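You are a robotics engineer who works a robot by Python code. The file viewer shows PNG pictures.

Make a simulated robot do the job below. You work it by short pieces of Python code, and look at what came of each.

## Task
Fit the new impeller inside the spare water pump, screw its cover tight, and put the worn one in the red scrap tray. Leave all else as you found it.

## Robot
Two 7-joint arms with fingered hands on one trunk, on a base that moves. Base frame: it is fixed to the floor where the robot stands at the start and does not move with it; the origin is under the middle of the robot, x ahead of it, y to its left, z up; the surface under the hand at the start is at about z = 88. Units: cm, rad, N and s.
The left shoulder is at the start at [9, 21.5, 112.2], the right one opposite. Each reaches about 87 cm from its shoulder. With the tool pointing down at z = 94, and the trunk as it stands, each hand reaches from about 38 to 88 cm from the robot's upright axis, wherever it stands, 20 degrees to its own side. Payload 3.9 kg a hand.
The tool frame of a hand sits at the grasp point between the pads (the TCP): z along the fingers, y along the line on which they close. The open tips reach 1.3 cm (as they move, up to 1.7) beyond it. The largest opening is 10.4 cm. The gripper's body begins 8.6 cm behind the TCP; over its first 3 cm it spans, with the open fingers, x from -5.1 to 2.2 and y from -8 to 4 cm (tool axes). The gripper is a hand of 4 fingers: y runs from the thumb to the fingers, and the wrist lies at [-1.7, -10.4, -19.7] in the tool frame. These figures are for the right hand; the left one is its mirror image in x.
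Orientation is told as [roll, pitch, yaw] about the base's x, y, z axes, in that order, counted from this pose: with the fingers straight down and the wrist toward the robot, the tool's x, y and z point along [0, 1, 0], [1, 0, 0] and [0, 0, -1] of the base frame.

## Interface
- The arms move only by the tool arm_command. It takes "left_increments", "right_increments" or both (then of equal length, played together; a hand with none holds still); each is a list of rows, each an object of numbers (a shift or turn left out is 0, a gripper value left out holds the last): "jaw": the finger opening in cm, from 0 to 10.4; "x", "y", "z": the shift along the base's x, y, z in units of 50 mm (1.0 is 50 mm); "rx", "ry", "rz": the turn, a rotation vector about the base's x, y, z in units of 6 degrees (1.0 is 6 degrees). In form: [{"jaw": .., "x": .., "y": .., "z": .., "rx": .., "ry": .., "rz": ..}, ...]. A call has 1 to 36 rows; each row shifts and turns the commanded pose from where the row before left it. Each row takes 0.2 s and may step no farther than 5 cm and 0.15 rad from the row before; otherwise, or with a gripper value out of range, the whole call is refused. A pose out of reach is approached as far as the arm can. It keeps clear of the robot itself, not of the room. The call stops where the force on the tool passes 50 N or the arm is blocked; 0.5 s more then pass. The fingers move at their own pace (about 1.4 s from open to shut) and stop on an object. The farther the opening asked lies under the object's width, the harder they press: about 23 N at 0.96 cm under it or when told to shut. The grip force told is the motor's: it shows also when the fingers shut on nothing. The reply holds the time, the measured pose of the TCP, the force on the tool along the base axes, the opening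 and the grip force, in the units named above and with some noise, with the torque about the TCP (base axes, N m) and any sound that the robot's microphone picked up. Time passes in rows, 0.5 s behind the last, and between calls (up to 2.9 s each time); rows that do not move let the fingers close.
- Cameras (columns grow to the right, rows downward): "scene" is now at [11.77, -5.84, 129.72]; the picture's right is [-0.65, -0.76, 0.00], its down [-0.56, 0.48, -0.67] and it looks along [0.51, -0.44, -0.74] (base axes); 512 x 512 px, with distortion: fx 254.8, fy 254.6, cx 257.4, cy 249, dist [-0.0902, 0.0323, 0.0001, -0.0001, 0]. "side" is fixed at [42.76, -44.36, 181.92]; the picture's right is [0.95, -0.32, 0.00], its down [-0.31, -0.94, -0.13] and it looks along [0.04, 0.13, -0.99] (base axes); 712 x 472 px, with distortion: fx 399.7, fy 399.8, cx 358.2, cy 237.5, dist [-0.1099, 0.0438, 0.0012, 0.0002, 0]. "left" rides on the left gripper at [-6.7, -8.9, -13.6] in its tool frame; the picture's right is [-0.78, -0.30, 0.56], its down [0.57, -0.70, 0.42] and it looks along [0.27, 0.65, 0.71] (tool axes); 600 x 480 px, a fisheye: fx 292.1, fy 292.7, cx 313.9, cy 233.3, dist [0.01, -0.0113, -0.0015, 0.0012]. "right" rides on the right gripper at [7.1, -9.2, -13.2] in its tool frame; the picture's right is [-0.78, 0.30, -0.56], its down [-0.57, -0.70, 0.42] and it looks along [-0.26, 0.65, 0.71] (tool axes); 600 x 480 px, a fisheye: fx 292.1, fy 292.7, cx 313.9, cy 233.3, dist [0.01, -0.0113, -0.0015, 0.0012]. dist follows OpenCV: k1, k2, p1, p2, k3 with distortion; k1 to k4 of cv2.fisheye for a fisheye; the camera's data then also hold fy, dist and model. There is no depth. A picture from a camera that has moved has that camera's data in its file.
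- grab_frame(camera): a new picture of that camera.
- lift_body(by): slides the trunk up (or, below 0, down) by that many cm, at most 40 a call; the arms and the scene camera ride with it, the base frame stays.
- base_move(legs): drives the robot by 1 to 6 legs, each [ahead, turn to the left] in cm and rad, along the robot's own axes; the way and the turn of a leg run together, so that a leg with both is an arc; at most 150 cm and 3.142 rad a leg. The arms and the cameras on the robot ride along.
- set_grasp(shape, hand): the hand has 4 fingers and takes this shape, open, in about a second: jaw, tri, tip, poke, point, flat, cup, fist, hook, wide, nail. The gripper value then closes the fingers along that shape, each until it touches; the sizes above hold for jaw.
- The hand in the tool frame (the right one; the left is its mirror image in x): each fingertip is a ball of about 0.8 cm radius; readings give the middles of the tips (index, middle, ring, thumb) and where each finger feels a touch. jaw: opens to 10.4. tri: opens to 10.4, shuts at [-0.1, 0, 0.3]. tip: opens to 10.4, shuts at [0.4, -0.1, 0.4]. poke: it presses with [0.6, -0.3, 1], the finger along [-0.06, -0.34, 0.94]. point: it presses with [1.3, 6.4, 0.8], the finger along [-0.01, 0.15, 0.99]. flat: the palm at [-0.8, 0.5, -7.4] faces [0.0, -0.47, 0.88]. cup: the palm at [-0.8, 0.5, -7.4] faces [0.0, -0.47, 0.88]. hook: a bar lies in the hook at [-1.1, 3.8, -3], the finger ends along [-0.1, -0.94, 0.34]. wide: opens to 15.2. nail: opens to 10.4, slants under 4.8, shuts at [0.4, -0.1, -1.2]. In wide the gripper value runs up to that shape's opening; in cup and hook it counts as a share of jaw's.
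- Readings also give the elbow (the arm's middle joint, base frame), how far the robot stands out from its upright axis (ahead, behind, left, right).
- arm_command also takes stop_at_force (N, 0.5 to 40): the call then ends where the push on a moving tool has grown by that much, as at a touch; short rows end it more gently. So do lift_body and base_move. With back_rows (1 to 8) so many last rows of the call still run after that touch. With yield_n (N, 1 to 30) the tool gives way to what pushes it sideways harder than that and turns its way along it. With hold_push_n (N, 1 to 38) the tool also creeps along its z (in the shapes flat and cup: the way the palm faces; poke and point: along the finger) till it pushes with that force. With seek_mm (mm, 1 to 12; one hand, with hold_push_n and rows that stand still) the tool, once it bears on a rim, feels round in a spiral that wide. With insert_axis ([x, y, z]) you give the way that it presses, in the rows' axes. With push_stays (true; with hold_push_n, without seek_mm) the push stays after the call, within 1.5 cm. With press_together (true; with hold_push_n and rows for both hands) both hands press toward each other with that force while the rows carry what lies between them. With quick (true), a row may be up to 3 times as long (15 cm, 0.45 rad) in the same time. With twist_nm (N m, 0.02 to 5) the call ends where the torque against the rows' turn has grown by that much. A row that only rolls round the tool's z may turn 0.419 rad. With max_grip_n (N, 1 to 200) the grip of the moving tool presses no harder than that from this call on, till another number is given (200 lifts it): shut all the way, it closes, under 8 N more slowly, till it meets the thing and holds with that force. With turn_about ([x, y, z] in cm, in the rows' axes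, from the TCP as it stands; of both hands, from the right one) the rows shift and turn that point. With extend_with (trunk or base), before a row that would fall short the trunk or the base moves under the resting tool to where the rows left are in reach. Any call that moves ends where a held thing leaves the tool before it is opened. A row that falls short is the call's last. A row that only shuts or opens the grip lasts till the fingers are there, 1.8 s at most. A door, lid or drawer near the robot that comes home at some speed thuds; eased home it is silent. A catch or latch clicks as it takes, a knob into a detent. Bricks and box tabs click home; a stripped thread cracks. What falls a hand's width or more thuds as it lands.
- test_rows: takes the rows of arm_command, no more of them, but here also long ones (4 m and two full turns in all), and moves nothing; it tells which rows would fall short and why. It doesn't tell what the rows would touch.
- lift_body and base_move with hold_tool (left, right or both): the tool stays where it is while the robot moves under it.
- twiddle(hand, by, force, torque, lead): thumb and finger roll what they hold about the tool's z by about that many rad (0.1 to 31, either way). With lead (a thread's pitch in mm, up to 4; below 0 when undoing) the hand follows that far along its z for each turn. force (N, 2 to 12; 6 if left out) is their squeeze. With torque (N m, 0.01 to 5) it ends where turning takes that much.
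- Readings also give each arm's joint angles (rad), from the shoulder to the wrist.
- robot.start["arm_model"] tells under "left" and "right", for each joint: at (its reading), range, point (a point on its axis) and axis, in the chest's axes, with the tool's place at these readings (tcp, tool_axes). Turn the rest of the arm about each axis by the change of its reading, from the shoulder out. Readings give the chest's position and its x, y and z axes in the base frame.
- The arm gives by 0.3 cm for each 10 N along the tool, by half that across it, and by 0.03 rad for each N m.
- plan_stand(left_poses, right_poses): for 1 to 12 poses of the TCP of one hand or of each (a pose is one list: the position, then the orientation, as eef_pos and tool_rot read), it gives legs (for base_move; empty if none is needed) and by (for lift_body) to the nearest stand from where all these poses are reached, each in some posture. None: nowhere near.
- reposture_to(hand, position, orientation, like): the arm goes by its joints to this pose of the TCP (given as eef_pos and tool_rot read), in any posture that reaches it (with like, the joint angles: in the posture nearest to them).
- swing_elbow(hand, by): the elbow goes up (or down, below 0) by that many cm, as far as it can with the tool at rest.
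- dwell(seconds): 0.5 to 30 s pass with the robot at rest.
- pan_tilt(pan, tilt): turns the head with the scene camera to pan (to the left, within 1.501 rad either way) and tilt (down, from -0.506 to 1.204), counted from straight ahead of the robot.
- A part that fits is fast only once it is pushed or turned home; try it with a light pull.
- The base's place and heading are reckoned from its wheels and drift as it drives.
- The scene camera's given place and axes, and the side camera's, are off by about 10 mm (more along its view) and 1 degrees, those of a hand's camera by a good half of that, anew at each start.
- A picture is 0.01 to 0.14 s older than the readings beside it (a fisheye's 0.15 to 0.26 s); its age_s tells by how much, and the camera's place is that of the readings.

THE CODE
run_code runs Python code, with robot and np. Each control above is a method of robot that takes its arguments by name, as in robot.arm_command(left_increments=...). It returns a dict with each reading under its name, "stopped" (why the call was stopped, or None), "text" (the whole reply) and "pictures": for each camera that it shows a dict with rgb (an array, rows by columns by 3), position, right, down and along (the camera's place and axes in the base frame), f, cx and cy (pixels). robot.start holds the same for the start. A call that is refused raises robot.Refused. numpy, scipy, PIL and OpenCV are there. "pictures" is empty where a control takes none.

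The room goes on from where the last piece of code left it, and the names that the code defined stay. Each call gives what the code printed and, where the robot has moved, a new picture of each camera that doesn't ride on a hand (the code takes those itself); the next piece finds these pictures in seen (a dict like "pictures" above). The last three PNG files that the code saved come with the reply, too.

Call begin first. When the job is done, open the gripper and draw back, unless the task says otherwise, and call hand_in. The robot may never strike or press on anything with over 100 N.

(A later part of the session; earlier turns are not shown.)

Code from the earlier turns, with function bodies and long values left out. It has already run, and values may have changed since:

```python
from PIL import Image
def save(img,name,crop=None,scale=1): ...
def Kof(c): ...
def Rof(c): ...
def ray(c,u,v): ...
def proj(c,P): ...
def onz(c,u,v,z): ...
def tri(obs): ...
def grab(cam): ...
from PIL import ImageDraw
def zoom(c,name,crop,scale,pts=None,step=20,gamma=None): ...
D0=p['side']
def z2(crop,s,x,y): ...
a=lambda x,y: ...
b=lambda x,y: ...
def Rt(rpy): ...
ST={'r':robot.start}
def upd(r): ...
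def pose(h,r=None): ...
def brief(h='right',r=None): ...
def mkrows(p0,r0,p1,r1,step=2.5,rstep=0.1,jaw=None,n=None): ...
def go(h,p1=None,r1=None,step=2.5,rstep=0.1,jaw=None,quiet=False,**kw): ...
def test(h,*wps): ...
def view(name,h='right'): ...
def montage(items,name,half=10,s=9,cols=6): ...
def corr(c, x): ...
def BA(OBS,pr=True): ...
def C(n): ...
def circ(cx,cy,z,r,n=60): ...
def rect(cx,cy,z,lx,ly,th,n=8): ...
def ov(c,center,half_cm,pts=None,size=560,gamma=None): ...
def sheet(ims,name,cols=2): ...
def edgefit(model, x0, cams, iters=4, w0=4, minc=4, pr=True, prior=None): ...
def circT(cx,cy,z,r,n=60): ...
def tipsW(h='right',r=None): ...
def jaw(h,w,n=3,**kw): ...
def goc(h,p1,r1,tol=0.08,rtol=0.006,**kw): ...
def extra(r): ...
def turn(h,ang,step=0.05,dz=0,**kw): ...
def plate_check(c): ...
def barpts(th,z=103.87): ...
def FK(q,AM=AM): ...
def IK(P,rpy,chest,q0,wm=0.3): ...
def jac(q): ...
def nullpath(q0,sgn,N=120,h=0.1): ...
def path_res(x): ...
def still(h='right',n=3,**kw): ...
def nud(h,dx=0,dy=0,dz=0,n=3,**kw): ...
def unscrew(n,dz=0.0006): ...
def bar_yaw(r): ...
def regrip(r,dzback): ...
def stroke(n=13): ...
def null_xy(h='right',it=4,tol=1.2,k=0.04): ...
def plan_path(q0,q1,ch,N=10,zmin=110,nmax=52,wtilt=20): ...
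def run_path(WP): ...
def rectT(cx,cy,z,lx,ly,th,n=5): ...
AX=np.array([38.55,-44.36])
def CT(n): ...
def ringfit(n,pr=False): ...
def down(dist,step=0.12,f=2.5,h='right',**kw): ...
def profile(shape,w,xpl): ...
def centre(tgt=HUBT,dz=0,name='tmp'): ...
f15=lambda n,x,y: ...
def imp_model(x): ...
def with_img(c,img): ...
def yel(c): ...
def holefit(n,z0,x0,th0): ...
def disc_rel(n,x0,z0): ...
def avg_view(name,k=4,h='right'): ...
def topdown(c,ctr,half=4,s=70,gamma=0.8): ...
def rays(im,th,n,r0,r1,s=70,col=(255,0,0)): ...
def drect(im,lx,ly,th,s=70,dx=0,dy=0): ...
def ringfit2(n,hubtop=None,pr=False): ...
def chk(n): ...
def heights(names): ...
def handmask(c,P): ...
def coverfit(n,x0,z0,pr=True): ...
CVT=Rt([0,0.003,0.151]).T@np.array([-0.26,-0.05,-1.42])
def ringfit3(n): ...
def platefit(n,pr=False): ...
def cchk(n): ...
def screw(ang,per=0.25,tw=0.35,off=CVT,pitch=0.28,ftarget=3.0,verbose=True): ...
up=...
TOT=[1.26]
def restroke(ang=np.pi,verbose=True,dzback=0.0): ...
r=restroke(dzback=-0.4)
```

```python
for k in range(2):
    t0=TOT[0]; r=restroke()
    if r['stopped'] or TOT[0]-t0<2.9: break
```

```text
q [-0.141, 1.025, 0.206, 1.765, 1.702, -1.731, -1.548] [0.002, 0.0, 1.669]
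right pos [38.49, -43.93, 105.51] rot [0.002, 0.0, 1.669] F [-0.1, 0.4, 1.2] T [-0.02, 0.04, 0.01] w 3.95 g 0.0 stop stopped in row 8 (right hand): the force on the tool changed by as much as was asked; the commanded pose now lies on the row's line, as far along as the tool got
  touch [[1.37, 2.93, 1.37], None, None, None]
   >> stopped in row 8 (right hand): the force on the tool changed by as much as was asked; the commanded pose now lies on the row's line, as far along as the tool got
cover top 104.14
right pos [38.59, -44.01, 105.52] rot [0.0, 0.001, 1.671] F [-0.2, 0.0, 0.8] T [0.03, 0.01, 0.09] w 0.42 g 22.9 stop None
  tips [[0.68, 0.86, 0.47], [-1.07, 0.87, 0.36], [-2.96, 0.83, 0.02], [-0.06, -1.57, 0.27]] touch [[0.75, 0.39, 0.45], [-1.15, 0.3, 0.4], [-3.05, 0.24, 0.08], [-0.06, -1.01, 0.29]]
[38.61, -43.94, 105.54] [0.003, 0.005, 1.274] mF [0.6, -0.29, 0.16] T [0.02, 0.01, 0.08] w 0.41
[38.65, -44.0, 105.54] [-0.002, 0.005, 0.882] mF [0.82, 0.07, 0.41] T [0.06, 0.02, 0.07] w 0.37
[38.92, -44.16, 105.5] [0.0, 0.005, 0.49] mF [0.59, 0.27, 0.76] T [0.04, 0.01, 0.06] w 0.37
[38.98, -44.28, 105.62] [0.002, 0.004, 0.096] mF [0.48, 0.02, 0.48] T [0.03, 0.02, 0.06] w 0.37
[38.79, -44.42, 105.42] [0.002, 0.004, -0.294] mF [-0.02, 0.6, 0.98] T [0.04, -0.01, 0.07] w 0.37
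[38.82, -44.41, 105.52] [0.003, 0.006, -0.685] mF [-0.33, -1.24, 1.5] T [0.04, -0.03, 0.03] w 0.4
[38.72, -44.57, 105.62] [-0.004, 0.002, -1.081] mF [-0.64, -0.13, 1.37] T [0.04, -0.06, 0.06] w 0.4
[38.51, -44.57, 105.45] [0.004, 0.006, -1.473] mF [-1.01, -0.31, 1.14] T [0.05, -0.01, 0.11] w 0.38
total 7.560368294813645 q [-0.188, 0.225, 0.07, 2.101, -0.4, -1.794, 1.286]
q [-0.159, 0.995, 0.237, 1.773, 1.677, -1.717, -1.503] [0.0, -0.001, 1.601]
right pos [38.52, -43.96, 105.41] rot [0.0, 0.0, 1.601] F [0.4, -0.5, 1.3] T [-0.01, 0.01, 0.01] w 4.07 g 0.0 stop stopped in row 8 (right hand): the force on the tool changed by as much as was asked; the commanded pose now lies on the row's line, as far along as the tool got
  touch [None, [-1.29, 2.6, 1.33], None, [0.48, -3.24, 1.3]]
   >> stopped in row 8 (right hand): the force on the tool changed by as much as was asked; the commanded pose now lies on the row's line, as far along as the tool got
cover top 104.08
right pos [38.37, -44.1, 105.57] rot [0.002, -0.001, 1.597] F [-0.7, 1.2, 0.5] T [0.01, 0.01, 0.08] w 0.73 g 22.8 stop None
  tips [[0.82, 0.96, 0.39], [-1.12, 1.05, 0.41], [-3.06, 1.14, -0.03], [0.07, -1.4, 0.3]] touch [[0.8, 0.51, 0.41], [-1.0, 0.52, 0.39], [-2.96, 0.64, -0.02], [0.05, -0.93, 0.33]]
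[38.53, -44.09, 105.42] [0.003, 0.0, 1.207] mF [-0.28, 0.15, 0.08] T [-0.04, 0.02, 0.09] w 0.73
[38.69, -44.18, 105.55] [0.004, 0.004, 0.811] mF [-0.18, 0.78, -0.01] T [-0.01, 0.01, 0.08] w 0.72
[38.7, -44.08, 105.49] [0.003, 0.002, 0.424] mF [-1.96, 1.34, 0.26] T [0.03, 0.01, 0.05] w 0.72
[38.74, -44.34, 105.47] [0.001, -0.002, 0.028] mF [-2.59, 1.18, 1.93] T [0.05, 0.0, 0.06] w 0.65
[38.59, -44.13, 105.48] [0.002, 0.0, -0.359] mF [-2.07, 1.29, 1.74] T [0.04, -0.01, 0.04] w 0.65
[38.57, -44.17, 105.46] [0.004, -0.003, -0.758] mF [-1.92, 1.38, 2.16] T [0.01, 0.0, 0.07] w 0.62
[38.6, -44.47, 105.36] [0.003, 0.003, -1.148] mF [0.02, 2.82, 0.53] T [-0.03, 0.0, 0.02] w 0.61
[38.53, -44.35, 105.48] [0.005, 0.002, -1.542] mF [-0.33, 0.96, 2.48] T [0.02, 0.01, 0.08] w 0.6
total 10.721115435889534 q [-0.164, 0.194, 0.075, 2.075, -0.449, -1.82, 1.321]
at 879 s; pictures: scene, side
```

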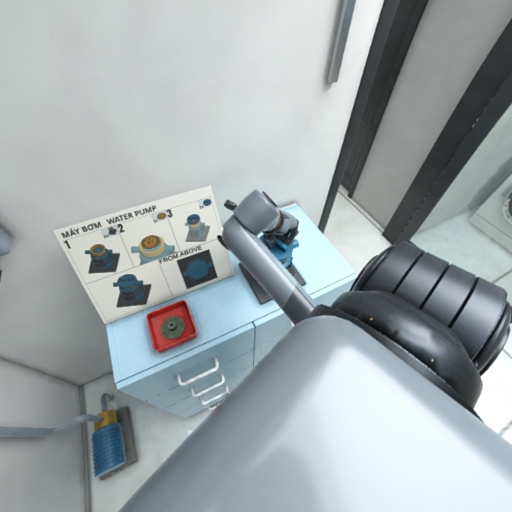

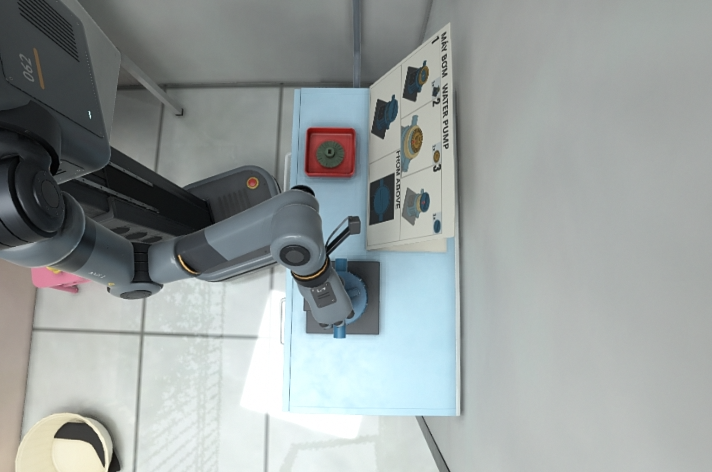

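```python
for k in range(2):
    t0=TOT[0]; r=restroke(ang=3.1)
    if r['stopped'] or TOT[0]-t0<2.9: break
```

```text
q [-0.169, 1.019, 0.229, 1.78, 1.695, -1.7, -1.504] [0.001, 0.004, 1.609]
right pos [38.53, -44.21, 105.3] rot [0.001, 0.004, 1.609] F [0.6, 0.2, 0.1] T [-0.01, -0.04, 0.01] w 3.97 g 0.1 stop stopped in row 10 (right hand): the force on the tool changed by as much as was asked; the commanded pose now lies on the row's line, as far along as the tool got
  touch None
   >> stopped in row 10 (right hand): the force on the tool changed by as much as was asked; the commanded pose now lies on the row's line, as far along as the tool got
cover top None
right pos [38.51, -44.15, 105.41] rot [0.0, 0.004, 1.608] F [-0.8, 0.5, -0.4] T [0.01, 0.02, 0.07] w 0.7 g 23.2 stop None
  tips [[0.8, 1.14, 0.51], [-1.14, 1.07, 0.4], [-2.92, 1.05, 0.14], [-0.03, -1.29, 0.36]] touch [[0.84, 0.61, 0.37], [-1.05, 0.56, 0.43], [-3.06, 0.47, 0.1], [0.04, -0.81, 0.35]]
[38.55, -44.14, 105.41] [0.002, 0.003, 1.224] mF [-0.11, 0.78, -0.25] T [0.02, 0.03, 0.09] w 0.7
[38.6, -44.11, 105.43] [-0.005, 0.006, 0.835] mF [0.84, -0.75, -0.2] T [0.03, 0.05, 0.06] w 0.56
[38.62, -44.12, 105.41] [0.0, -0.001, 0.446] mF [1.25, -1.11, 0.14] T [0.01, 0.01, 0.04] w 0.66
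[38.59, -44.14, 105.35] [0.003, 0.001, 0.061] mF [-0.34, -0.24, 0.11] T [0.03, 0.03, 0.05] w 0.66
[38.59, -44.18, 105.32] [0.0, 0.004, -0.329] mF [1.62, -2.22, 2.21] T [0.05, -0.03, 0.06] w 0.67
[38.63, -44.26, 105.41] [-0.004, 0.002, -0.717] mF [0.81, -0.49, 2.91] T [0.07, -0.04, 0.1] w 0.64
[38.61, -44.28, 105.4] [-0.002, 0.0, -1.103] mF [2.4, -1.51, 2.53] T [0.05, -0.07, 0.06] w 0.64
[38.55, -44.33, 105.35] [0.003, 0.001, -1.486] mF [2.82, -0.94, 1.41] T [0.04, -0.02, 0.06] w 0.64
total 13.875309605776355 q [-0.187, 0.194, 0.072, 2.094, -0.436, -1.787, 1.285]
q [-0.166, 0.983, 0.251, 1.778, 1.665, -1.714, -1.489] [0.001, -0.001, 1.58]
right pos [38.47, -44.14, 105.27] rot [0.003, -0.001, 1.58] F [-1.0, 0.4, -0.2] T [-0.01, 0.02, 0.01] w 3.84 g 0.1 stop stopped in row 9 (right hand): the force on the tool changed by as much as was asked; the commanded pose now lies on the row's line, as far along as the tool got
  touch [None, None, None, [0.39, -3.26, 1.3]]
   >> stopped in row 9 (right hand): the force on the tool changed by as much as was asked; the commanded pose now lies on the row's line, as far along as the tool got
cover top 103.97
right pos [38.43, -44.08, 105.34] rot [0.002, -0.002, 1.582] F [0.4, 1.2, 0.2] T [0.03, -0.02, 0.01] w 0.56 g 23.3 stop None
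  tips [[0.79, 1.03, 0.47], [-1.16, 1.09, 0.37], [-3.02, 1.13, 0.11], [-0.01, -1.4, 0.28]] touch [[0.86, 0.48, 0.43], [-1.04, 0.53, 0.41], [-3.07, 0.43, 0.16], [-0.11, -0.96, 0.25]]
[38.5, -44.1, 105.33] [0.006, -0.002, 1.205] mF [-0.4, 0.72, 0.09] T [0.05, 0.01, 0.06] w 0.54
[38.65, -44.08, 105.14] [0.003, -0.001, 0.816] mF [0.14, 0.49, 0.35] T [0.02, 0.02, 0.06] w 0.54
[38.74, -44.14, 105.2] [0.005, -0.005, 0.427] mF [-0.4, -0.04, 0.44] T [0.01, 0.02, 0.09] w 0.54
[38.72, -44.26, 105.17] [0.005, 0.003, 0.037] mF [-0.16, -0.69, 2.06] T [0.04, -0.03, 0.07] w 0.41
[38.69, -44.3, 105.15] [0.004, -0.002, -0.349] mF [0.02, -0.82, 2.7] T [0.04, -0.03, 0.08] w 0.44
[38.6, -44.34, 105.23] [0.006, -0.005, -0.736] mF [-0.81, -0.77, 2.64] T [0.03, -0.01, 0.08] w 0.44
[38.54, -44.39, 105.14] [0.006, 0.002, -1.122] mF [-0.71, -0.28, 0.68] T [0.0, -0.02, 0.07] w 0.44
[38.56, -44.42, 105.27] [0.009, 0.004, -1.512] mF [-0.81, -0.31, 0.33] T [-0.01, 0.0, 0.07] w 0.44
total 16.96665003757893 q [-0.183, 0.206, 0.068, 2.087, -0.428, -1.799, 1.314]
at 946 s; pictures: scene, side
```

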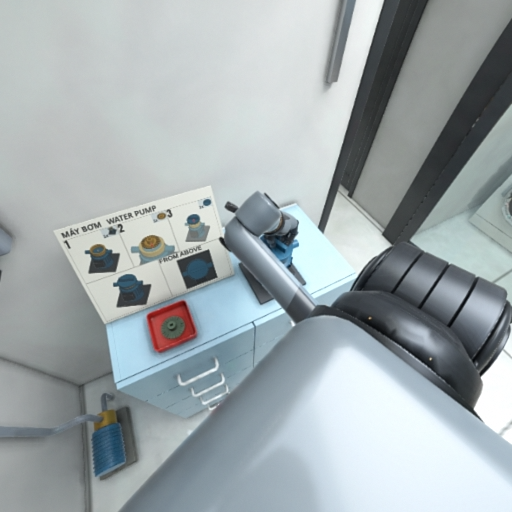

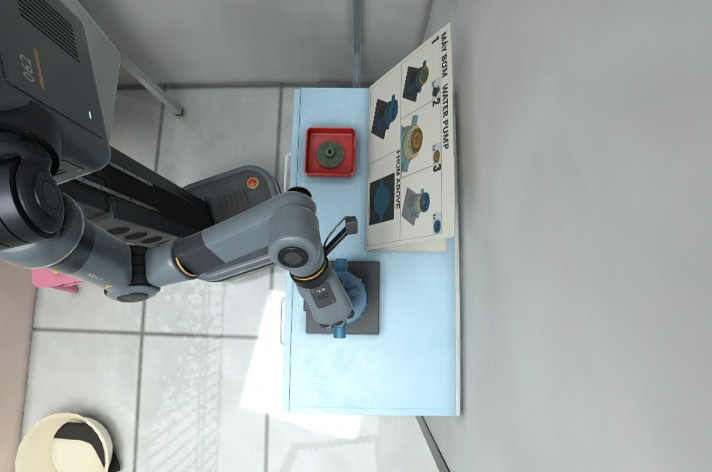

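```python
r=restroke(ang=1.2)
t=r['right_touch']; yc=(t[3][1]+np.mean([t[0][1],t[1][1]]))/2
for i in range(10):
    r=screw(0.1,per=0.1,off=np.array([0,yc,0]),ftarget=1.0); print('   bar',round(bar_yaw(r),3) if all(r['right_touch'][k] for k in (0,2)) else r['right_touch'])
    if r['stopped'] or r['right_wrist_torque'][2]>0.35: break
```

```text
q [-0.152, 1.007, 0.22, 1.768, 1.686, -1.716, -1.522] [-0.001, -0.002, 1.628]
right pos [38.53, -43.98, 105.04] rot [-0.001, 0.001, 1.626] F [0.4, -0.7, 1.8] T [-0.06, -0.03, -0.01] w 4.03 g 0.0 stop stopped in row 10 (right hand): the force on the tool changed by as much as was asked; the commanded pose now lies on the row's line, as far along as the tool got
  touch [None, None, None, [0.44, -3.29, 1.33]]
   >> stopped in row 10 (right hand): the force on the tool changed by as much as was asked; the commanded pose now lies on the row's line, as far along as the tool got
cover top 103.71000000000001
right pos [38.47, -43.96, 105.23] rot [-0.001, 0.0, 1.628] F [-0.3, -0.2, -0.3] T [-0.01, 0.01, 0.03] w 0.68 g 22.8 stop None
  tips [[0.68, 0.89, 0.35], [-1.15, 0.85, 0.3], [-3.0, 0.91, 0.0], [0.0, -1.56, 0.37]] touch [[0.74, 0.4, 0.41], [-1.11, 0.37, 0.31], [-2.92, 0.32, 0.01], [0.03, -1.06, 0.34]]
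[38.69, -43.91, 105.22] [0.006, -0.004, 1.231] mF [0.4, 0.13, 0.15] T [0.0, 0.01, 0.08] w 0.6
[38.88, -44.09, 105.15] [0.006, -0.001, 0.83] mF [1.09, -0.57, 0.51] T [0.01, 0.01, 0.05] w 0.57
[38.88, -44.12, 105.17] [0.004, -0.002, 0.43] mF [1.83, -2.43, 0.75] T [0.0, 0.04, 0.07] w 0.58
total 18.164740673494208 q [-0.508, 0.73, 0.384, 2.152, 1.143, -1.168, -0.464]
[38.89, -44.16, 105.16] [0.002, 0.002, 0.33] mF [1.57, -1.79, 0.86] T [0.03, -0.02, 0.08] w 0.58
   bar 0.307
[38.89, -44.17, 105.16] [0.003, 0.003, 0.231] mF [1.85, -2.27, 1.37] T [0.0, -0.03, 0.1] w 0.58
   bar 0.226
[38.9, -44.17, 105.15] [0.004, 0.001, 0.134] mF [1.52, -1.98, 2.57] T [-0.07, -0.02, 0.21] w 0.59
   bar 0.188
[38.8, -44.28, 105.25] [0.0, -0.001, 0.036] mF [1.6, -2.43, 2.17] T [-0.08, 0.0, 0.3] w 0.61
   bar 0.101
[38.82, -44.32, 105.24] [-0.002, -0.001, -0.061] mF [2.18, -2.0, 1.31] T [-0.02, 0.01, 0.38] w 0.62
   bar 0.045
at 981 s; pictures: scene, side
```

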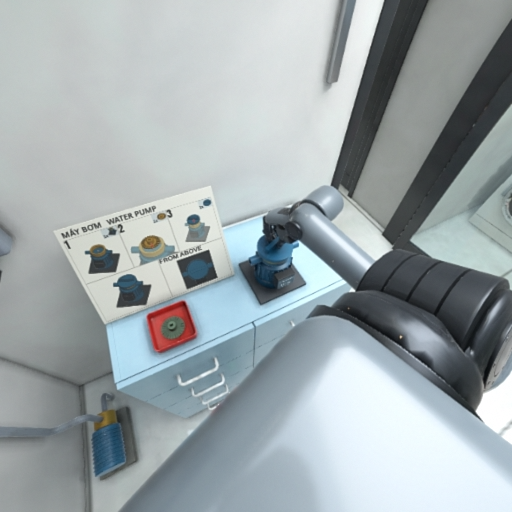

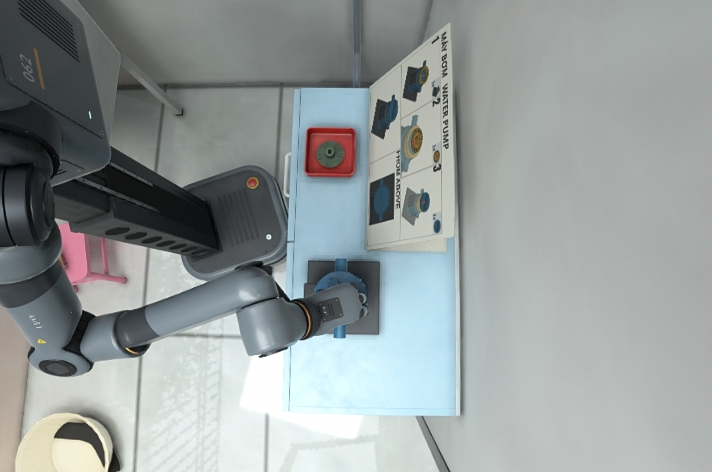

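```python
turn('right',0.08,step=0.04)
jaw('right',4.0,n=4)
go('right',[*AX,110.5],[0,0,0.25],step=1.2)
upd(robot.set_grasp(shape='wide',hand='right'))
jaw('right',13.5,n=5)
avg_view('f1',2)
def barfit(n,th0,ztop=103.58):
    c=CT(n); x,d,pts=coverfit(n,AX,ztop,pr=False)
    return x,d
x,d=barfit('f1',0.04); print(x,d)
sheet([drect(topdown(CT('f1'),x+[0,0,1.55],half=6,s=60,gamma=1),1.4,7.8,0.04,s=60)],'a.png',1)
nud('right',dx=d[0],dy=d[1],dz=-3.0)
r=down(-d[2]-3.0+0.5,step=0.4,f=4)
jaw('right',11.0,n=4); r=jaw('right',8.5,n=6); print(r['right_mean force'])
```

```text
right pos [38.77, -44.25, 105.11] rot [0.003, 0.0, 0.013] F [2.9, -2.1, 2.1] T [0.03, -0.02, 0.22] w 0.6 g 23.4 stop None
right pos [38.9, -44.18, 104.96] rot [0.005, 0.002, 0.003] F [0.8, 0.5, 0.0] T [-0.01, 0.01, 0.03] w 4.0 g 0.1 stop None
  tips [[0.92, 2.8, 0.37], [-1.07, 2.71, 0.34], [-3.24, 2.79, 0.0], [0.0, -2.87, 0.26]] touch None
right pos [38.5, -44.25, 110.52] rot [0.0, 0.001, 0.254] F [0.3, -0.6, 0.6] T [0.0, 0.01, 0.02] w 4.0 g 0.0 stop None
right pos [38.48, -44.26, 110.49] rot [0.0, 0.001, 0.253] F [1.3, -0.1, 0.6] T [0.0, 0.0, 0.01] w 13.59 g 0.0 stop None
  tips [[1.38, 7.35, -0.73], [-1.12, 7.48, -0.57], [-3.58, 7.42, -0.93], [0.0, -7.66, -0.68]] touch None
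[ 38.43 -44.15 103.8 ] [-0.05  0.11 -6.69]
[38.43, -44.27, 107.56] [0.0, 0.001, 0.253] mF [0.42, 0.07, -0.32] T [0.01, 0.0, -0.02] w 13.58 g 0.1
right pos [38.48, -44.45, 103.38] rot [0.0, 0.003, 0.253] F [-1.1, 0.0, -0.1] T [-0.01, 0.0, 0.02] w 13.58 g 0.1 stop None
  touch None
right pos [38.49, -44.44, 103.4] rot [0.0, 0.001, 0.253] F [0.1, 0.0, -0.6] T [-0.03, 0.01, -0.02] w 11.25 g 0.2 stop None
  tips [[1.25, 6.15, 0.08], [-1.15, 6.36, 0.24], [-3.48, 6.32, -0.09], [-0.09, -6.27, -0.15]] touch None
right pos [38.45, -44.21, 103.67] rot [-0.002, 0.004, 0.252] F [0.5, 0.3, 3.8] T [0.0, 0.18, -0.08] w 9.94 g 23.6 stop None
  tips [[1.13, 5.79, 0.38], [-1.06, 5.72, 0.4], [-3.35, 5.17, -0.04], [-0.15, -5.7, 0.29]] touch [[1.07, 5.19, -0.01], [-1.1, 5.29, 0.41], None, [-0.1, -5.06, 0.07]]
[0.39, 0.36, 2.29]
at 999 s; pictures: scene, side, a.png
```

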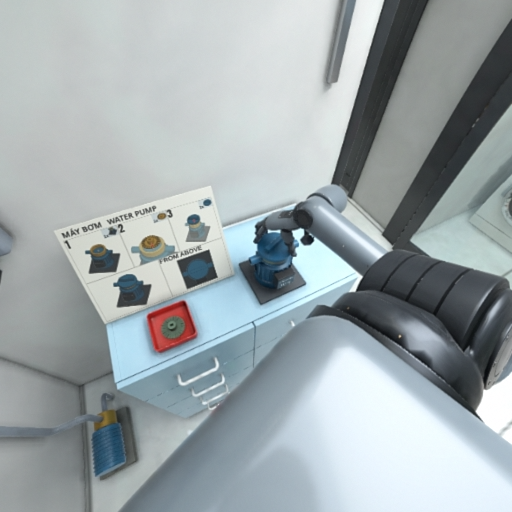

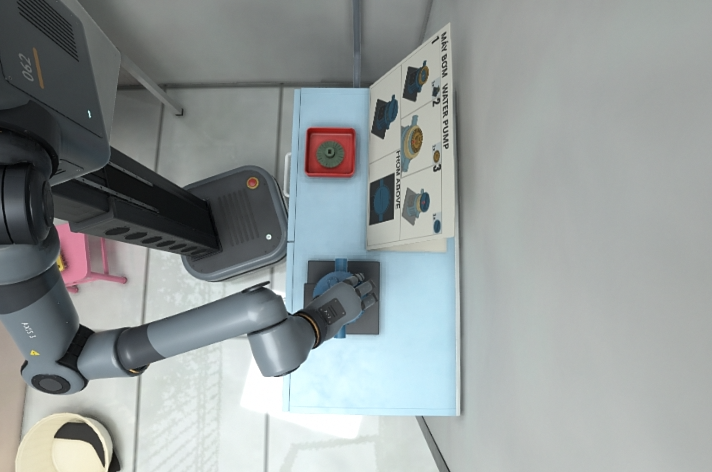

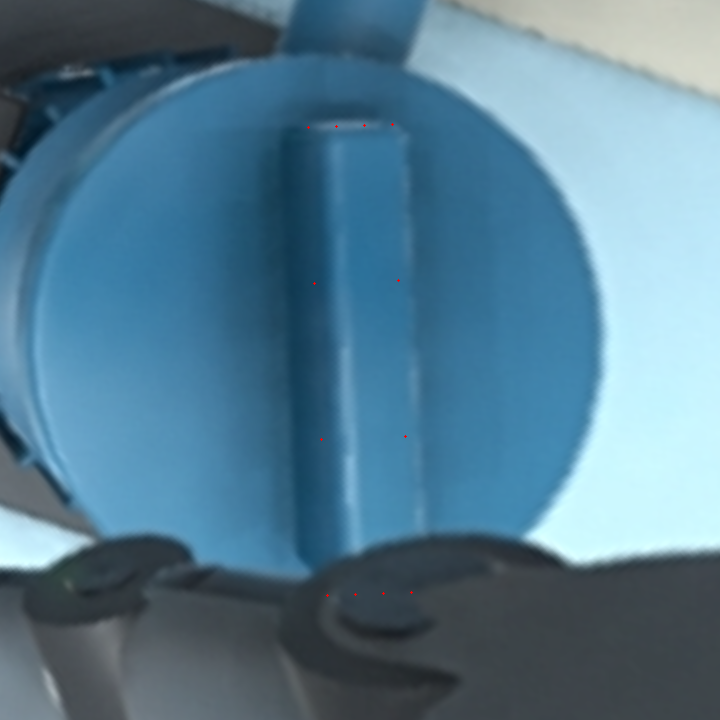

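```python
jaw('right',11.6,n=4)
r=down(0.35,step=0.1,f=4)
r=jaw('right',8.5,n=7); print(r['right_mean force'])
y0=pose('right')[1][2]
for i in range(14):
    r=upd(robot.arm_command(right_increments=[{'rz':-np.degrees(0.02)/6}]*2+[{}]*2,twist_nm=0.6))
    print(round(r['right_tool_rot'][2]-y0,3),r['right_eef_pos'],'F',r['right_ft_force'],'T',r['right_wrist_torque'],'w',r['right_width'],r['right_grip_force']); extra(r)
    if r['stopped'] or r['right_wrist_torque'][2]>1.0: break
print(r['right_touch'])
avg_view('f2',2); sheet([topdown(CT('f2'),[*AX,105.15],half=6,s=50,gamma=1),plate_check(C('f2')).resize((600,600))],'a.png',2)
```

```text
right pos [38.36, -44.41, 103.47] rot [-0.002, 0.0, 0.253] F [-0.1, -0.9, -0.5] T [0.07, 0.01, 0.0] w 11.13 g 0.0 stop None
  tips [[1.32, 6.62, -0.02], [-1.06, 6.67, 0.05], [-3.49, 6.51, -0.13], [-0.02, -6.58, -0.19]] touch None
right pos [38.39, -44.25, 103.14] rot [-0.002, 0.0, 0.253] F [0.4, -0.1, 0.3] T [-0.01, 0.01, -0.02] w 11.13 g 0.1 stop None
  touch None
right pos [38.59, -44.1, 103.33] rot [-0.001, 0.0, 0.253] F [0.2, 1.5, 3.3] T [0.07, 0.03, -0.04] w 9.57 g 23.0 stop None
  tips [[1.25, 5.85, 0.3], [-1.08, 5.86, 0.42], [-3.38, 5.4, 0.0], [-0.01, -5.67, 0.14]] touch [[1.11, 5.09, -0.26], [-1.05, 5.29, 0.37], None, [-0.06, -5.05, -0.28]]
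[0.45, 1.05, 1.92]
-0.026 [38.58, -44.05, 103.34] F [-0.4, 1.7, 4.3] T [0.06, 0.06, 0.41] w 9.57 22.8
-0.063 [38.6, -44.07, 103.35] F [0.2, 1.2, 3.2] T [0.07, 0.05, 0.5] w 9.57 23.0
-0.102 [38.62, -44.07, 103.36] F [-2.1, 1.0, 3.7] T [0.02, 0.06, 0.51] w 9.6 22.7
-0.141 [38.64, -44.06, 103.37] F [-2.1, 1.5, 3.9] T [0.07, 0.07, 0.57] w 9.59 22.7
-0.182 [38.59, -44.01, 103.44] F [2.7, 2.5, 5.5] T [0.08, -0.01, 0.51] w 9.57 23.3
-0.22 [38.6, -43.98, 103.48] F [2.5, 3.8, 6.8] T [0.07, 0.01, 0.65] w 9.53 22.6
-0.26 [38.6, -44.0, 103.49] F [2.0, 2.9, 7.3] T [0.06, -0.01, 0.64] w 9.54 23.1
-0.3 [38.61, -44.05, 103.47] F [1.4, 4.8, 6.3] T [0.07, -0.05, 0.61] w 9.58 22.6
-0.337 [38.63, -44.07, 103.47] F [2.2, 3.3, 6.7] T [0.05, -0.01, 0.69] w 9.58 23.0
-0.375 [38.6, -44.02, 103.51] F [1.4, 2.8, 6.2] T [0.06, -0.05, 0.78] w 9.53 23.3
-0.409 [38.52, -43.86, 103.71] F [1.9, 3.5, 6.2] T [0.08, -0.02, 0.88] w 9.56 22.9
-0.461 [38.49, -43.68, 103.6] F [1.2, 9.7, 6.5] T [0.02, 0.02, 0.41] w 9.54 23.1
-0.493 [38.53, -43.54, 103.63] F [1.8, 11.4, 6.6] T [0.08, -0.02, 0.6] w 9.55 23.1
-0.537 [38.65, -43.67, 103.69] F [0.6, 6.7, 7.8] T [0.04, -0.15, 0.53] w 9.53 22.9
[[1.11, 5.12, 0.1], [-1.12, 5.28, 0.4], None, [0.02, -5.08, 0.02]]
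at 1031 s; pictures: scene, side, a.png
```

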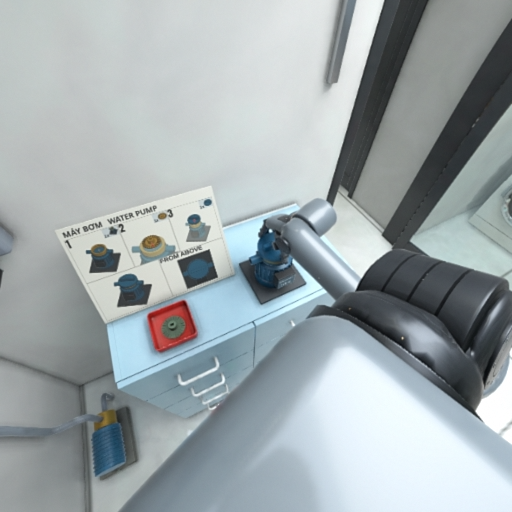

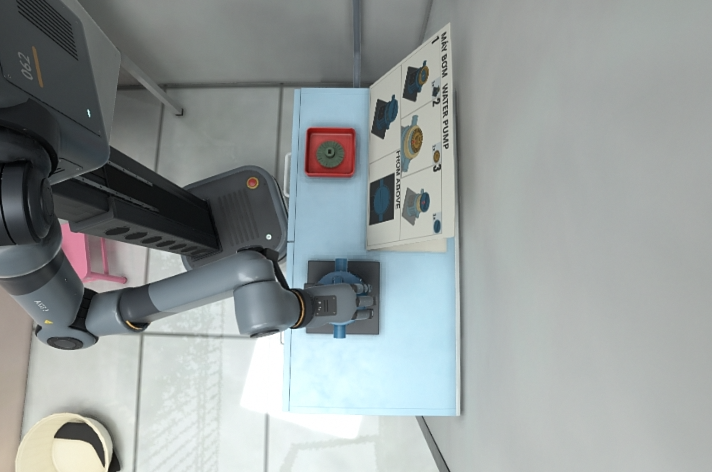

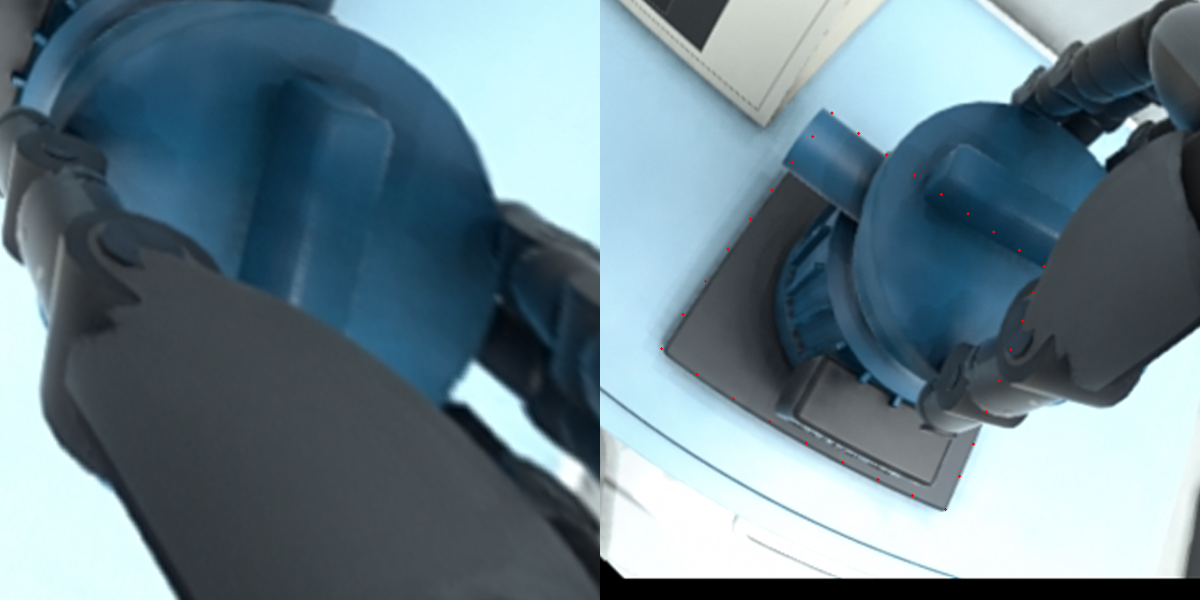

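```python
jaw('right',13.0,n=5)
go('right',[*AX,107],None,step=1.0,quiet=True)
go('right',[43,-47,110],[0,0,0.25],step=1.2)
def bar_angle(n,th0,ztop=103.58,pr=True):
    c=CT(n); x,d,pts=coverfit(n,AX,ztop,pr=False)
    return x,d
avg_view('f3',4)
c=CT('f3'); x,d=bar_angle('f3',-0.22); print(x,d,platefit('f3'))
D1=grab('side'); Dm=np.mean([grab('side')['rgb'] for _ in range(3)],0).astype(np.uint8)
im=topdown(c,x+[0,0,1.5],half=6,s=75,gamma=1)
def lines(im,th,s,offs,L=5,col=(255,0,0)):
    d=ImageDraw.Draw(im); m=im.width/2
    for o in offs:
        for t in np.linspace(-L,L,21):
            X=o*np.cos(th)-t*np.sin(th); Y=o*np.sin(th)+t*np.cos(th); d.ellipse([m+s*X-1,m-s*Y-1,m+s*X+1,m-s*Y+1],fill=col)
    return im
sheet([lines(im,-0.22,75,[-1,1])],'a.png',1)
```

```text
right pos [38.65, -43.73, 103.74] rot [0.011, -0.017, -0.264] F [-1.0, -0.2, -0.8] T [-0.03, -0.05, 0.01] w 12.35 g 0.0 stop None
  tips [[1.46, 7.1, -0.34], [-1.1, 7.31, -0.42], [-3.55, 7.23, -0.7], [0.07, -7.13, -0.35]] touch None
right pos [42.85, -46.89, 110.03] rot [0.001, -0.002, 0.256] F [-0.6, -0.8, 0.5] T [0.0, 0.0, 0.01] w 12.35 g 0.0 stop None
[ 38.41 -44.26 103.91] [-4.43  2.63 -6.12] (array([ 38.47, -44.18]), np.int64(51))
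at 1043 s; pictures: scene, side, a.png
```

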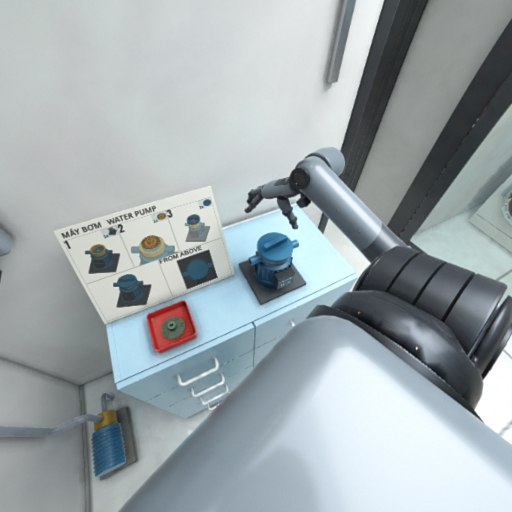

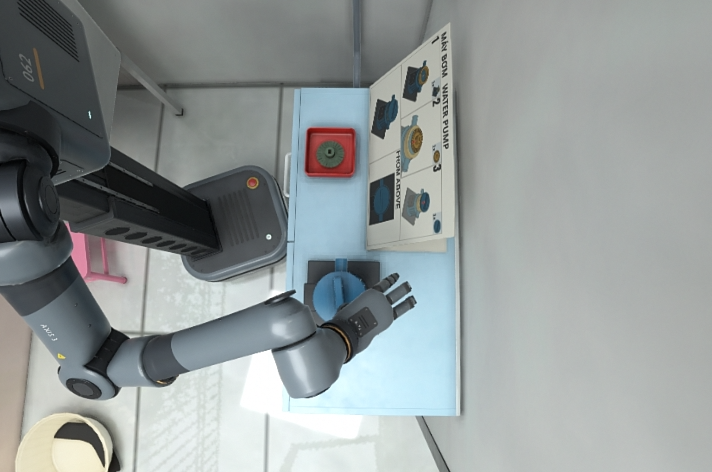

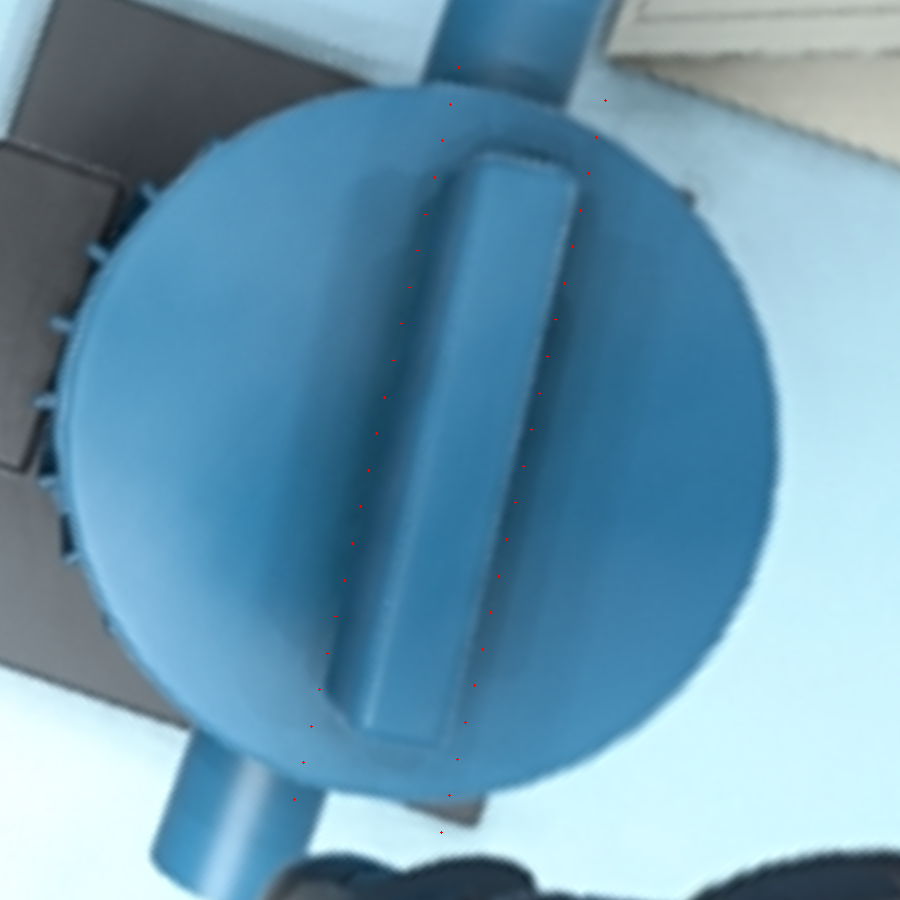

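```python
def bar_edges(n,th0):
    c=CT(n); x,d,pts=coverfit(n,AX,103.58,pr=False)
    def m(v,i):
        th=v[1]; t=np.linspace(-3.2,3.2,40); P=np.stack([x[0]+v[0]*np.cos(th)-t*np.sin(th),x[1]+v[0]*np.sin(th)+t*np.cos(th),np.full(40,x[2]+1.5)],1)
        return P,np.tile([-np.sin(th),np.cos(th),0],(40,1))
    return edgefit(m,[0.88,th0],[c],w0=2.5,iters=5,minc=3)
print(bar_edges('f3',-0.225))
go('right',[*AX,108],[0,0,0.25],step=1.2,quiet=True)
jaw('right',13.0,n=4)
avg_view('f4',2); x,d,_=coverfit('f4',AX,103.58,pr=False); print(x,d)
p_=pose('right')[0]
nud('right',dx=38.53-p_[0],dy=-44.28-p_[1],dz=-2)
r=down(p_[2]-2-103.0,step=0.4,f=4)
jaw('right',11.0,n=4); r=jaw('right',8.5,n=6); print(r['right_mean force'])
y0=pose('right')[1][2]
for i in range(8):
    r=upd(robot.arm_command(right_increments=[{'rz':-np.degrees(0.0125)/6}]*2+[{}]*2,twist_nm=0.6))
    print(round(r['right_tool_rot'][2]-y0,3),r['right_eef_pos'],'F',r['right_ft_force'],'T',r['right_wrist_torque'],'w',r['right_width'],r['right_grip_force']); extra(r)
    if r['stopped'] or r['right_wrist_torque'][2]>1.15 or np.hypot(*r['right_ft_force'][:2])>8: break
print(r['right_touch'])
```

```text
fit [0.862, -0.228] med 0.01 n 40
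[ 0.86 -0.23]
right pos [38.72, -44.53, 107.88] rot [-0.004, 0.0, 0.245] F [0.7, -0.9, 0.0] T [0.04, -0.01, -0.02] w 12.35 g 0.1 stop None
  tips [[1.39, 7.1, -0.34], [-1.1, 7.31, -0.42], [-3.55, 7.23, -0.7], [0.07, -7.13, -0.35]] touch None
[ 38.44 -44.34 103.73] [-0.28  0.19 -4.15]
[38.45, -44.15, 105.91] [-0.004, 0.002, 0.244] mF [0.27, -0.22, -0.04] T [0.0, 0.0, 0.01] w 12.35 g 0.1
right pos [38.57, -44.31, 102.98] rot [-0.004, 0.002, 0.245] F [-0.3, 0.2, -1.3] T [0.03, 0.01, 0.01] w 12.35 g 0.0 stop None
  touch None
right pos [38.53, -44.27, 102.96] rot [-0.004, 0.002, 0.244] F [-0.3, 0.6, 0.6] T [0.03, -0.01, 0.02] w 10.99 g 0.0 stop None
  tips [[1.35, 6.25, 0.13], [-1.06, 6.35, 0.16], [-3.55, 6.25, -0.07], [0.02, -6.27, 0.03]] touch None
right pos [38.45, -44.05, 103.21] rot [0.001, -0.002, 0.245] F [0.9, 0.7, 4.9] T [0.11, 0.02, -0.07] w 10.14 g 22.7 stop None
  tips [[1.14, 5.76, 0.26], [-1.08, 5.55, 0.44], [-3.35, 5.0, 0.13], [-0.12, -6.03, 0.14]] touch [[1.1, 4.98, -0.29], [-1.06, 5.16, 0.11], None, [-0.03, -5.33, -0.34]]
[-0.03, 0.66, 2.24]
-0.015 [38.42, -44.03, 103.2] F [-0.5, 1.3, 3.9] T [0.06, 0.11, 0.17] w 10.03 22.5
-0.031 [38.42, -44.01, 103.23] F [-1.2, 1.1, 3.4] T [0.09, 0.27, 0.58] w 10.02 22.8
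-0.044 [38.33, -44.07, 103.36] F [-1.8, 1.1, 4.2] T [-0.01, 0.36, 0.84] w 10.32 23.2
-0.064 [38.47, -44.04, 103.33] F [0.0, 1.7, 4.9] T [-0.04, 0.51, 1.01] w 10.03 22.8
-0.087 [38.47, -44.03, 103.36] F [-0.9, 2.9, 5.3] T [-0.02, 0.5, 1.08] w 9.97 23.2
-0.131 [38.46, -43.6, 103.35] F [-0.1, 8.2, 5.2] T [0.08, 0.31, 0.36] w 10.08 23.0
[[1.01, 4.98, -0.21], [-0.94, 5.11, 0.17], [-3.03, 4.52, 0.05], [0.16, -5.23, -0.07]]
at 1065 s; pictures: scene, side
```

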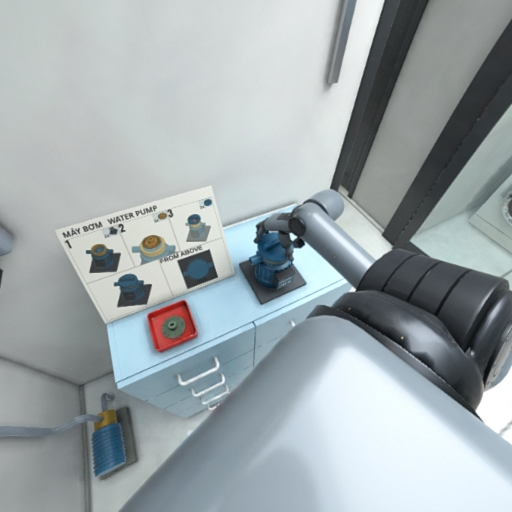

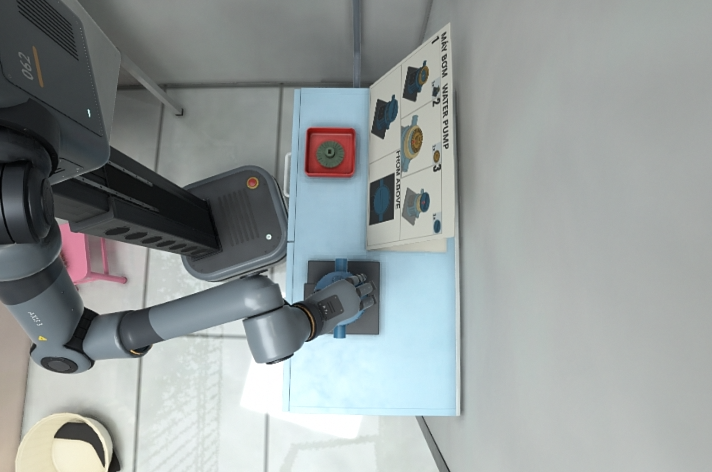

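```python
jaw('right',13.0,n=5)
go('right',[*AX,107],None,step=1.0,quiet=True)
go('right',[43,-47,110],[0,0,0.25],step=1.2)
avg_view('f5',4)
print(bar_edges('f5',-0.235),platefit('f5'))
c=CT('f5'); x,d,_=coverfit('f5',AX,103.58)
sheet([lines(topdown(c,x+[0,0,1.5],half=6,s=75,gamma=1),-0.228,75,[-1,1])],'a.png',1)
print('original',bar_edges('v1',-0.338),bar_edges('v3',-0.338),bar_edges('r0',-0.338))
```

```text
right pos [38.7, -43.37, 103.38] rot [0.015, 0.016, 0.094] F [0.3, -0.1, 0.6] T [-0.01, -0.01, 0.01] w 12.98 g 0.0 stop None
  tips [[1.44, 7.18, -0.52], [-1.13, 7.23, -0.4], [-3.59, 7.31, -0.79], [-0.05, -7.29, -0.47]] touch None
right pos [43.01, -47.05, 110.01] rot [0.0, 0.009, 0.25] F [-0.3, 1.7, -1.0] T [0.03, -0.02, 0.02] w 12.98 g 0.0 stop None
fit [0.845, -0.231] med 0.01 n 40
[ 0.85 -0.23] (array([ 38.57, -44.39]), np.int64(62))
fit [38.523, -44.334, 103.848] med 0.24 n 107
fit [0.786, -0.384] med 0.29 n 36
fit [0.82, -0.338] med 0.2 n 40
fit [1.026, -0.338] med 0.24 n 37
original [ 0.79 -0.38] [ 0.82 -0.34] [ 1.03 -0.34]
at 1075 s; pictures: scene, side, a.png
```

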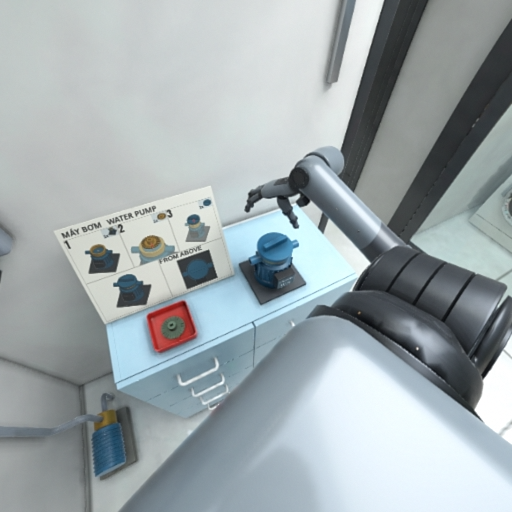

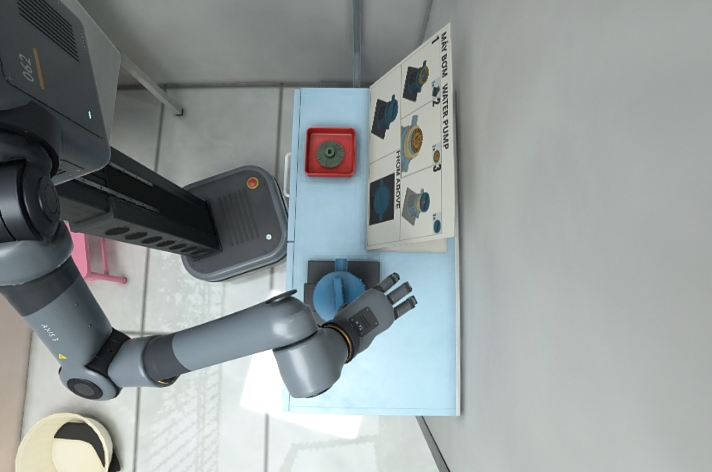

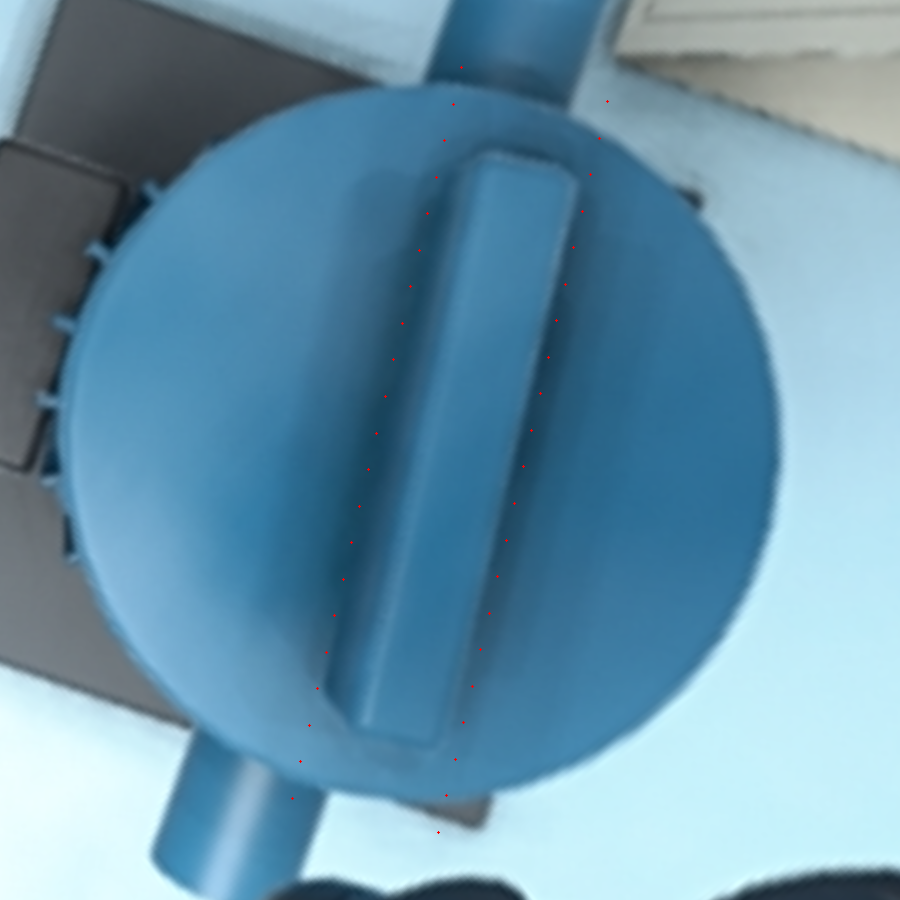

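```python
for n in ['r0','v1','v2','v3','f1','f4','f5']: print(n,coverfit(n,AX,103.58,pr=False)[0])
upd(robot.set_grasp(shape='jaw',hand='right'))
go('right',[*AX,109],[0,0,-0.23],step=1.5,jaw=4.5); jaw('right',4.5,n=3)
go('right',[*AX,106],[0,0,-0.23],step=1.0)
r=down(1.5,step=0.12,f=2.5)
if r.get('right_touch'): print('cover top',r['right_eef_pos'][2]-max(t[2] for t in r['right_touch'] if t))
go('right',[*AX,110],[0,0,-0.23],step=1.0)
go('right',[36,-58,120],[0,0,0.1],step=2.0); jaw('right',10.4,n=7)
go('right',[28,-62,124],[0,0,0.0],step=2.0); print(ST['r']['right_joint angles'])
D1=grab('side')
a_=Image.fromarray(D0['rgb']).crop((270,10,480,430)).resize((462,924),Image.LANCZOS); b_=Image.fromarray(D1['rgb']).crop((270,10,480,430)).resize((462,924),Image.LANCZOS)
sheet([a_,b_],'a.png',2)
save(grab('right')['rgb'],'r.png',None,1.5)
```

```text
r0 [ 38.36 -44.41 103.82]
v1 [ 38.49 -44.13 103.85]
v2 [ 38.62 -44.04 104.01]
v3 [ 38.5  -44.28 103.8 ]
f1 [ 38.43 -44.15 103.8 ]
f4 [ 38.44 -44.34 103.73]
f5 [ 38.52 -44.33 103.85]
right pos [38.59, -44.45, 108.92] rot [-0.001, -0.004, -0.227] F [0.0, 0.1, 0.1] T [0.01, 0.02, -0.01] w 4.48 g 0.0 stop None
right pos [38.57, -44.44, 108.96] rot [-0.001, -0.004, -0.225] F [0.2, -0.2, -0.2] T [-0.01, 0.0, 0.02] w 4.55 g 0.1 stop None
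  tips [[1.03, 3.03, 0.38], [-1.1, 3.11, 0.49], [-3.21, 3.13, 0.09], [0.09, -3.12, 0.31]] touch None
right pos [38.49, -44.23, 106.04] rot [0.004, 0.004, -0.233] F [0.2, 0.3, 0.2] T [0.0, 0.02, 0.03] w 4.55 g 0.0 stop None
right pos [38.63, -44.36, 104.91] rot [0.004, 0.002, -0.233] F [-0.1, -0.9, 0.8] T [-0.02, -0.05, 0.0] w 4.56 g 0.0 stop stopped in row 12 (right hand): the force on the tool changed by as much as was asked; the commanded pose now lies on the row's line, as far along as the tool got
  touch [None, [-1.27, 2.74, 1.28], None, None]
   >> stopped in row 12 (right hand): the force on the tool changed by as much as was asked; the commanded pose now lies on the row's line, as far along as the tool got
cover top 103.63
right pos [38.47, -44.19, 110.04] rot [0.004, 0.002, -0.233] F [0.8, 0.8, -0.4] T [0.0, 0.05, 0.02] w 4.57 g 0.1 stop None
right pos [36.17, -58.11, 119.99] rot [-0.003, -0.006, 0.106] F [-0.9, 0.2, 1.0] T [0.0, 0.01, 0.01] w 4.57 g 0.1 stop None
right pos [36.1, -58.02, 119.97] rot [-0.006, -0.005, 0.103] F [0.8, -0.6, -0.7] T [-0.01, 0.02, 0.01] w 9.51 g 0.1 stop None
  tips [[1.21, 5.89, 0.3], [-1.06, 6.01, 0.42], [-3.5, 5.98, 0.01], [-0.01, -6.0, 0.12]] touch None
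right pos [27.81, -62.17, 124.1] rot [-0.001, 0.003, -0.003] F [0.3, -0.2, -0.1] T [-0.04, 0.01, 0.03] w 9.51 g 0.0 stop None
[-0.513, 0.784, 1.129, 2.046, 1.354, -1.635, -0.337]
at 1098 s; pictures: scene, side, a.png, r.png
```

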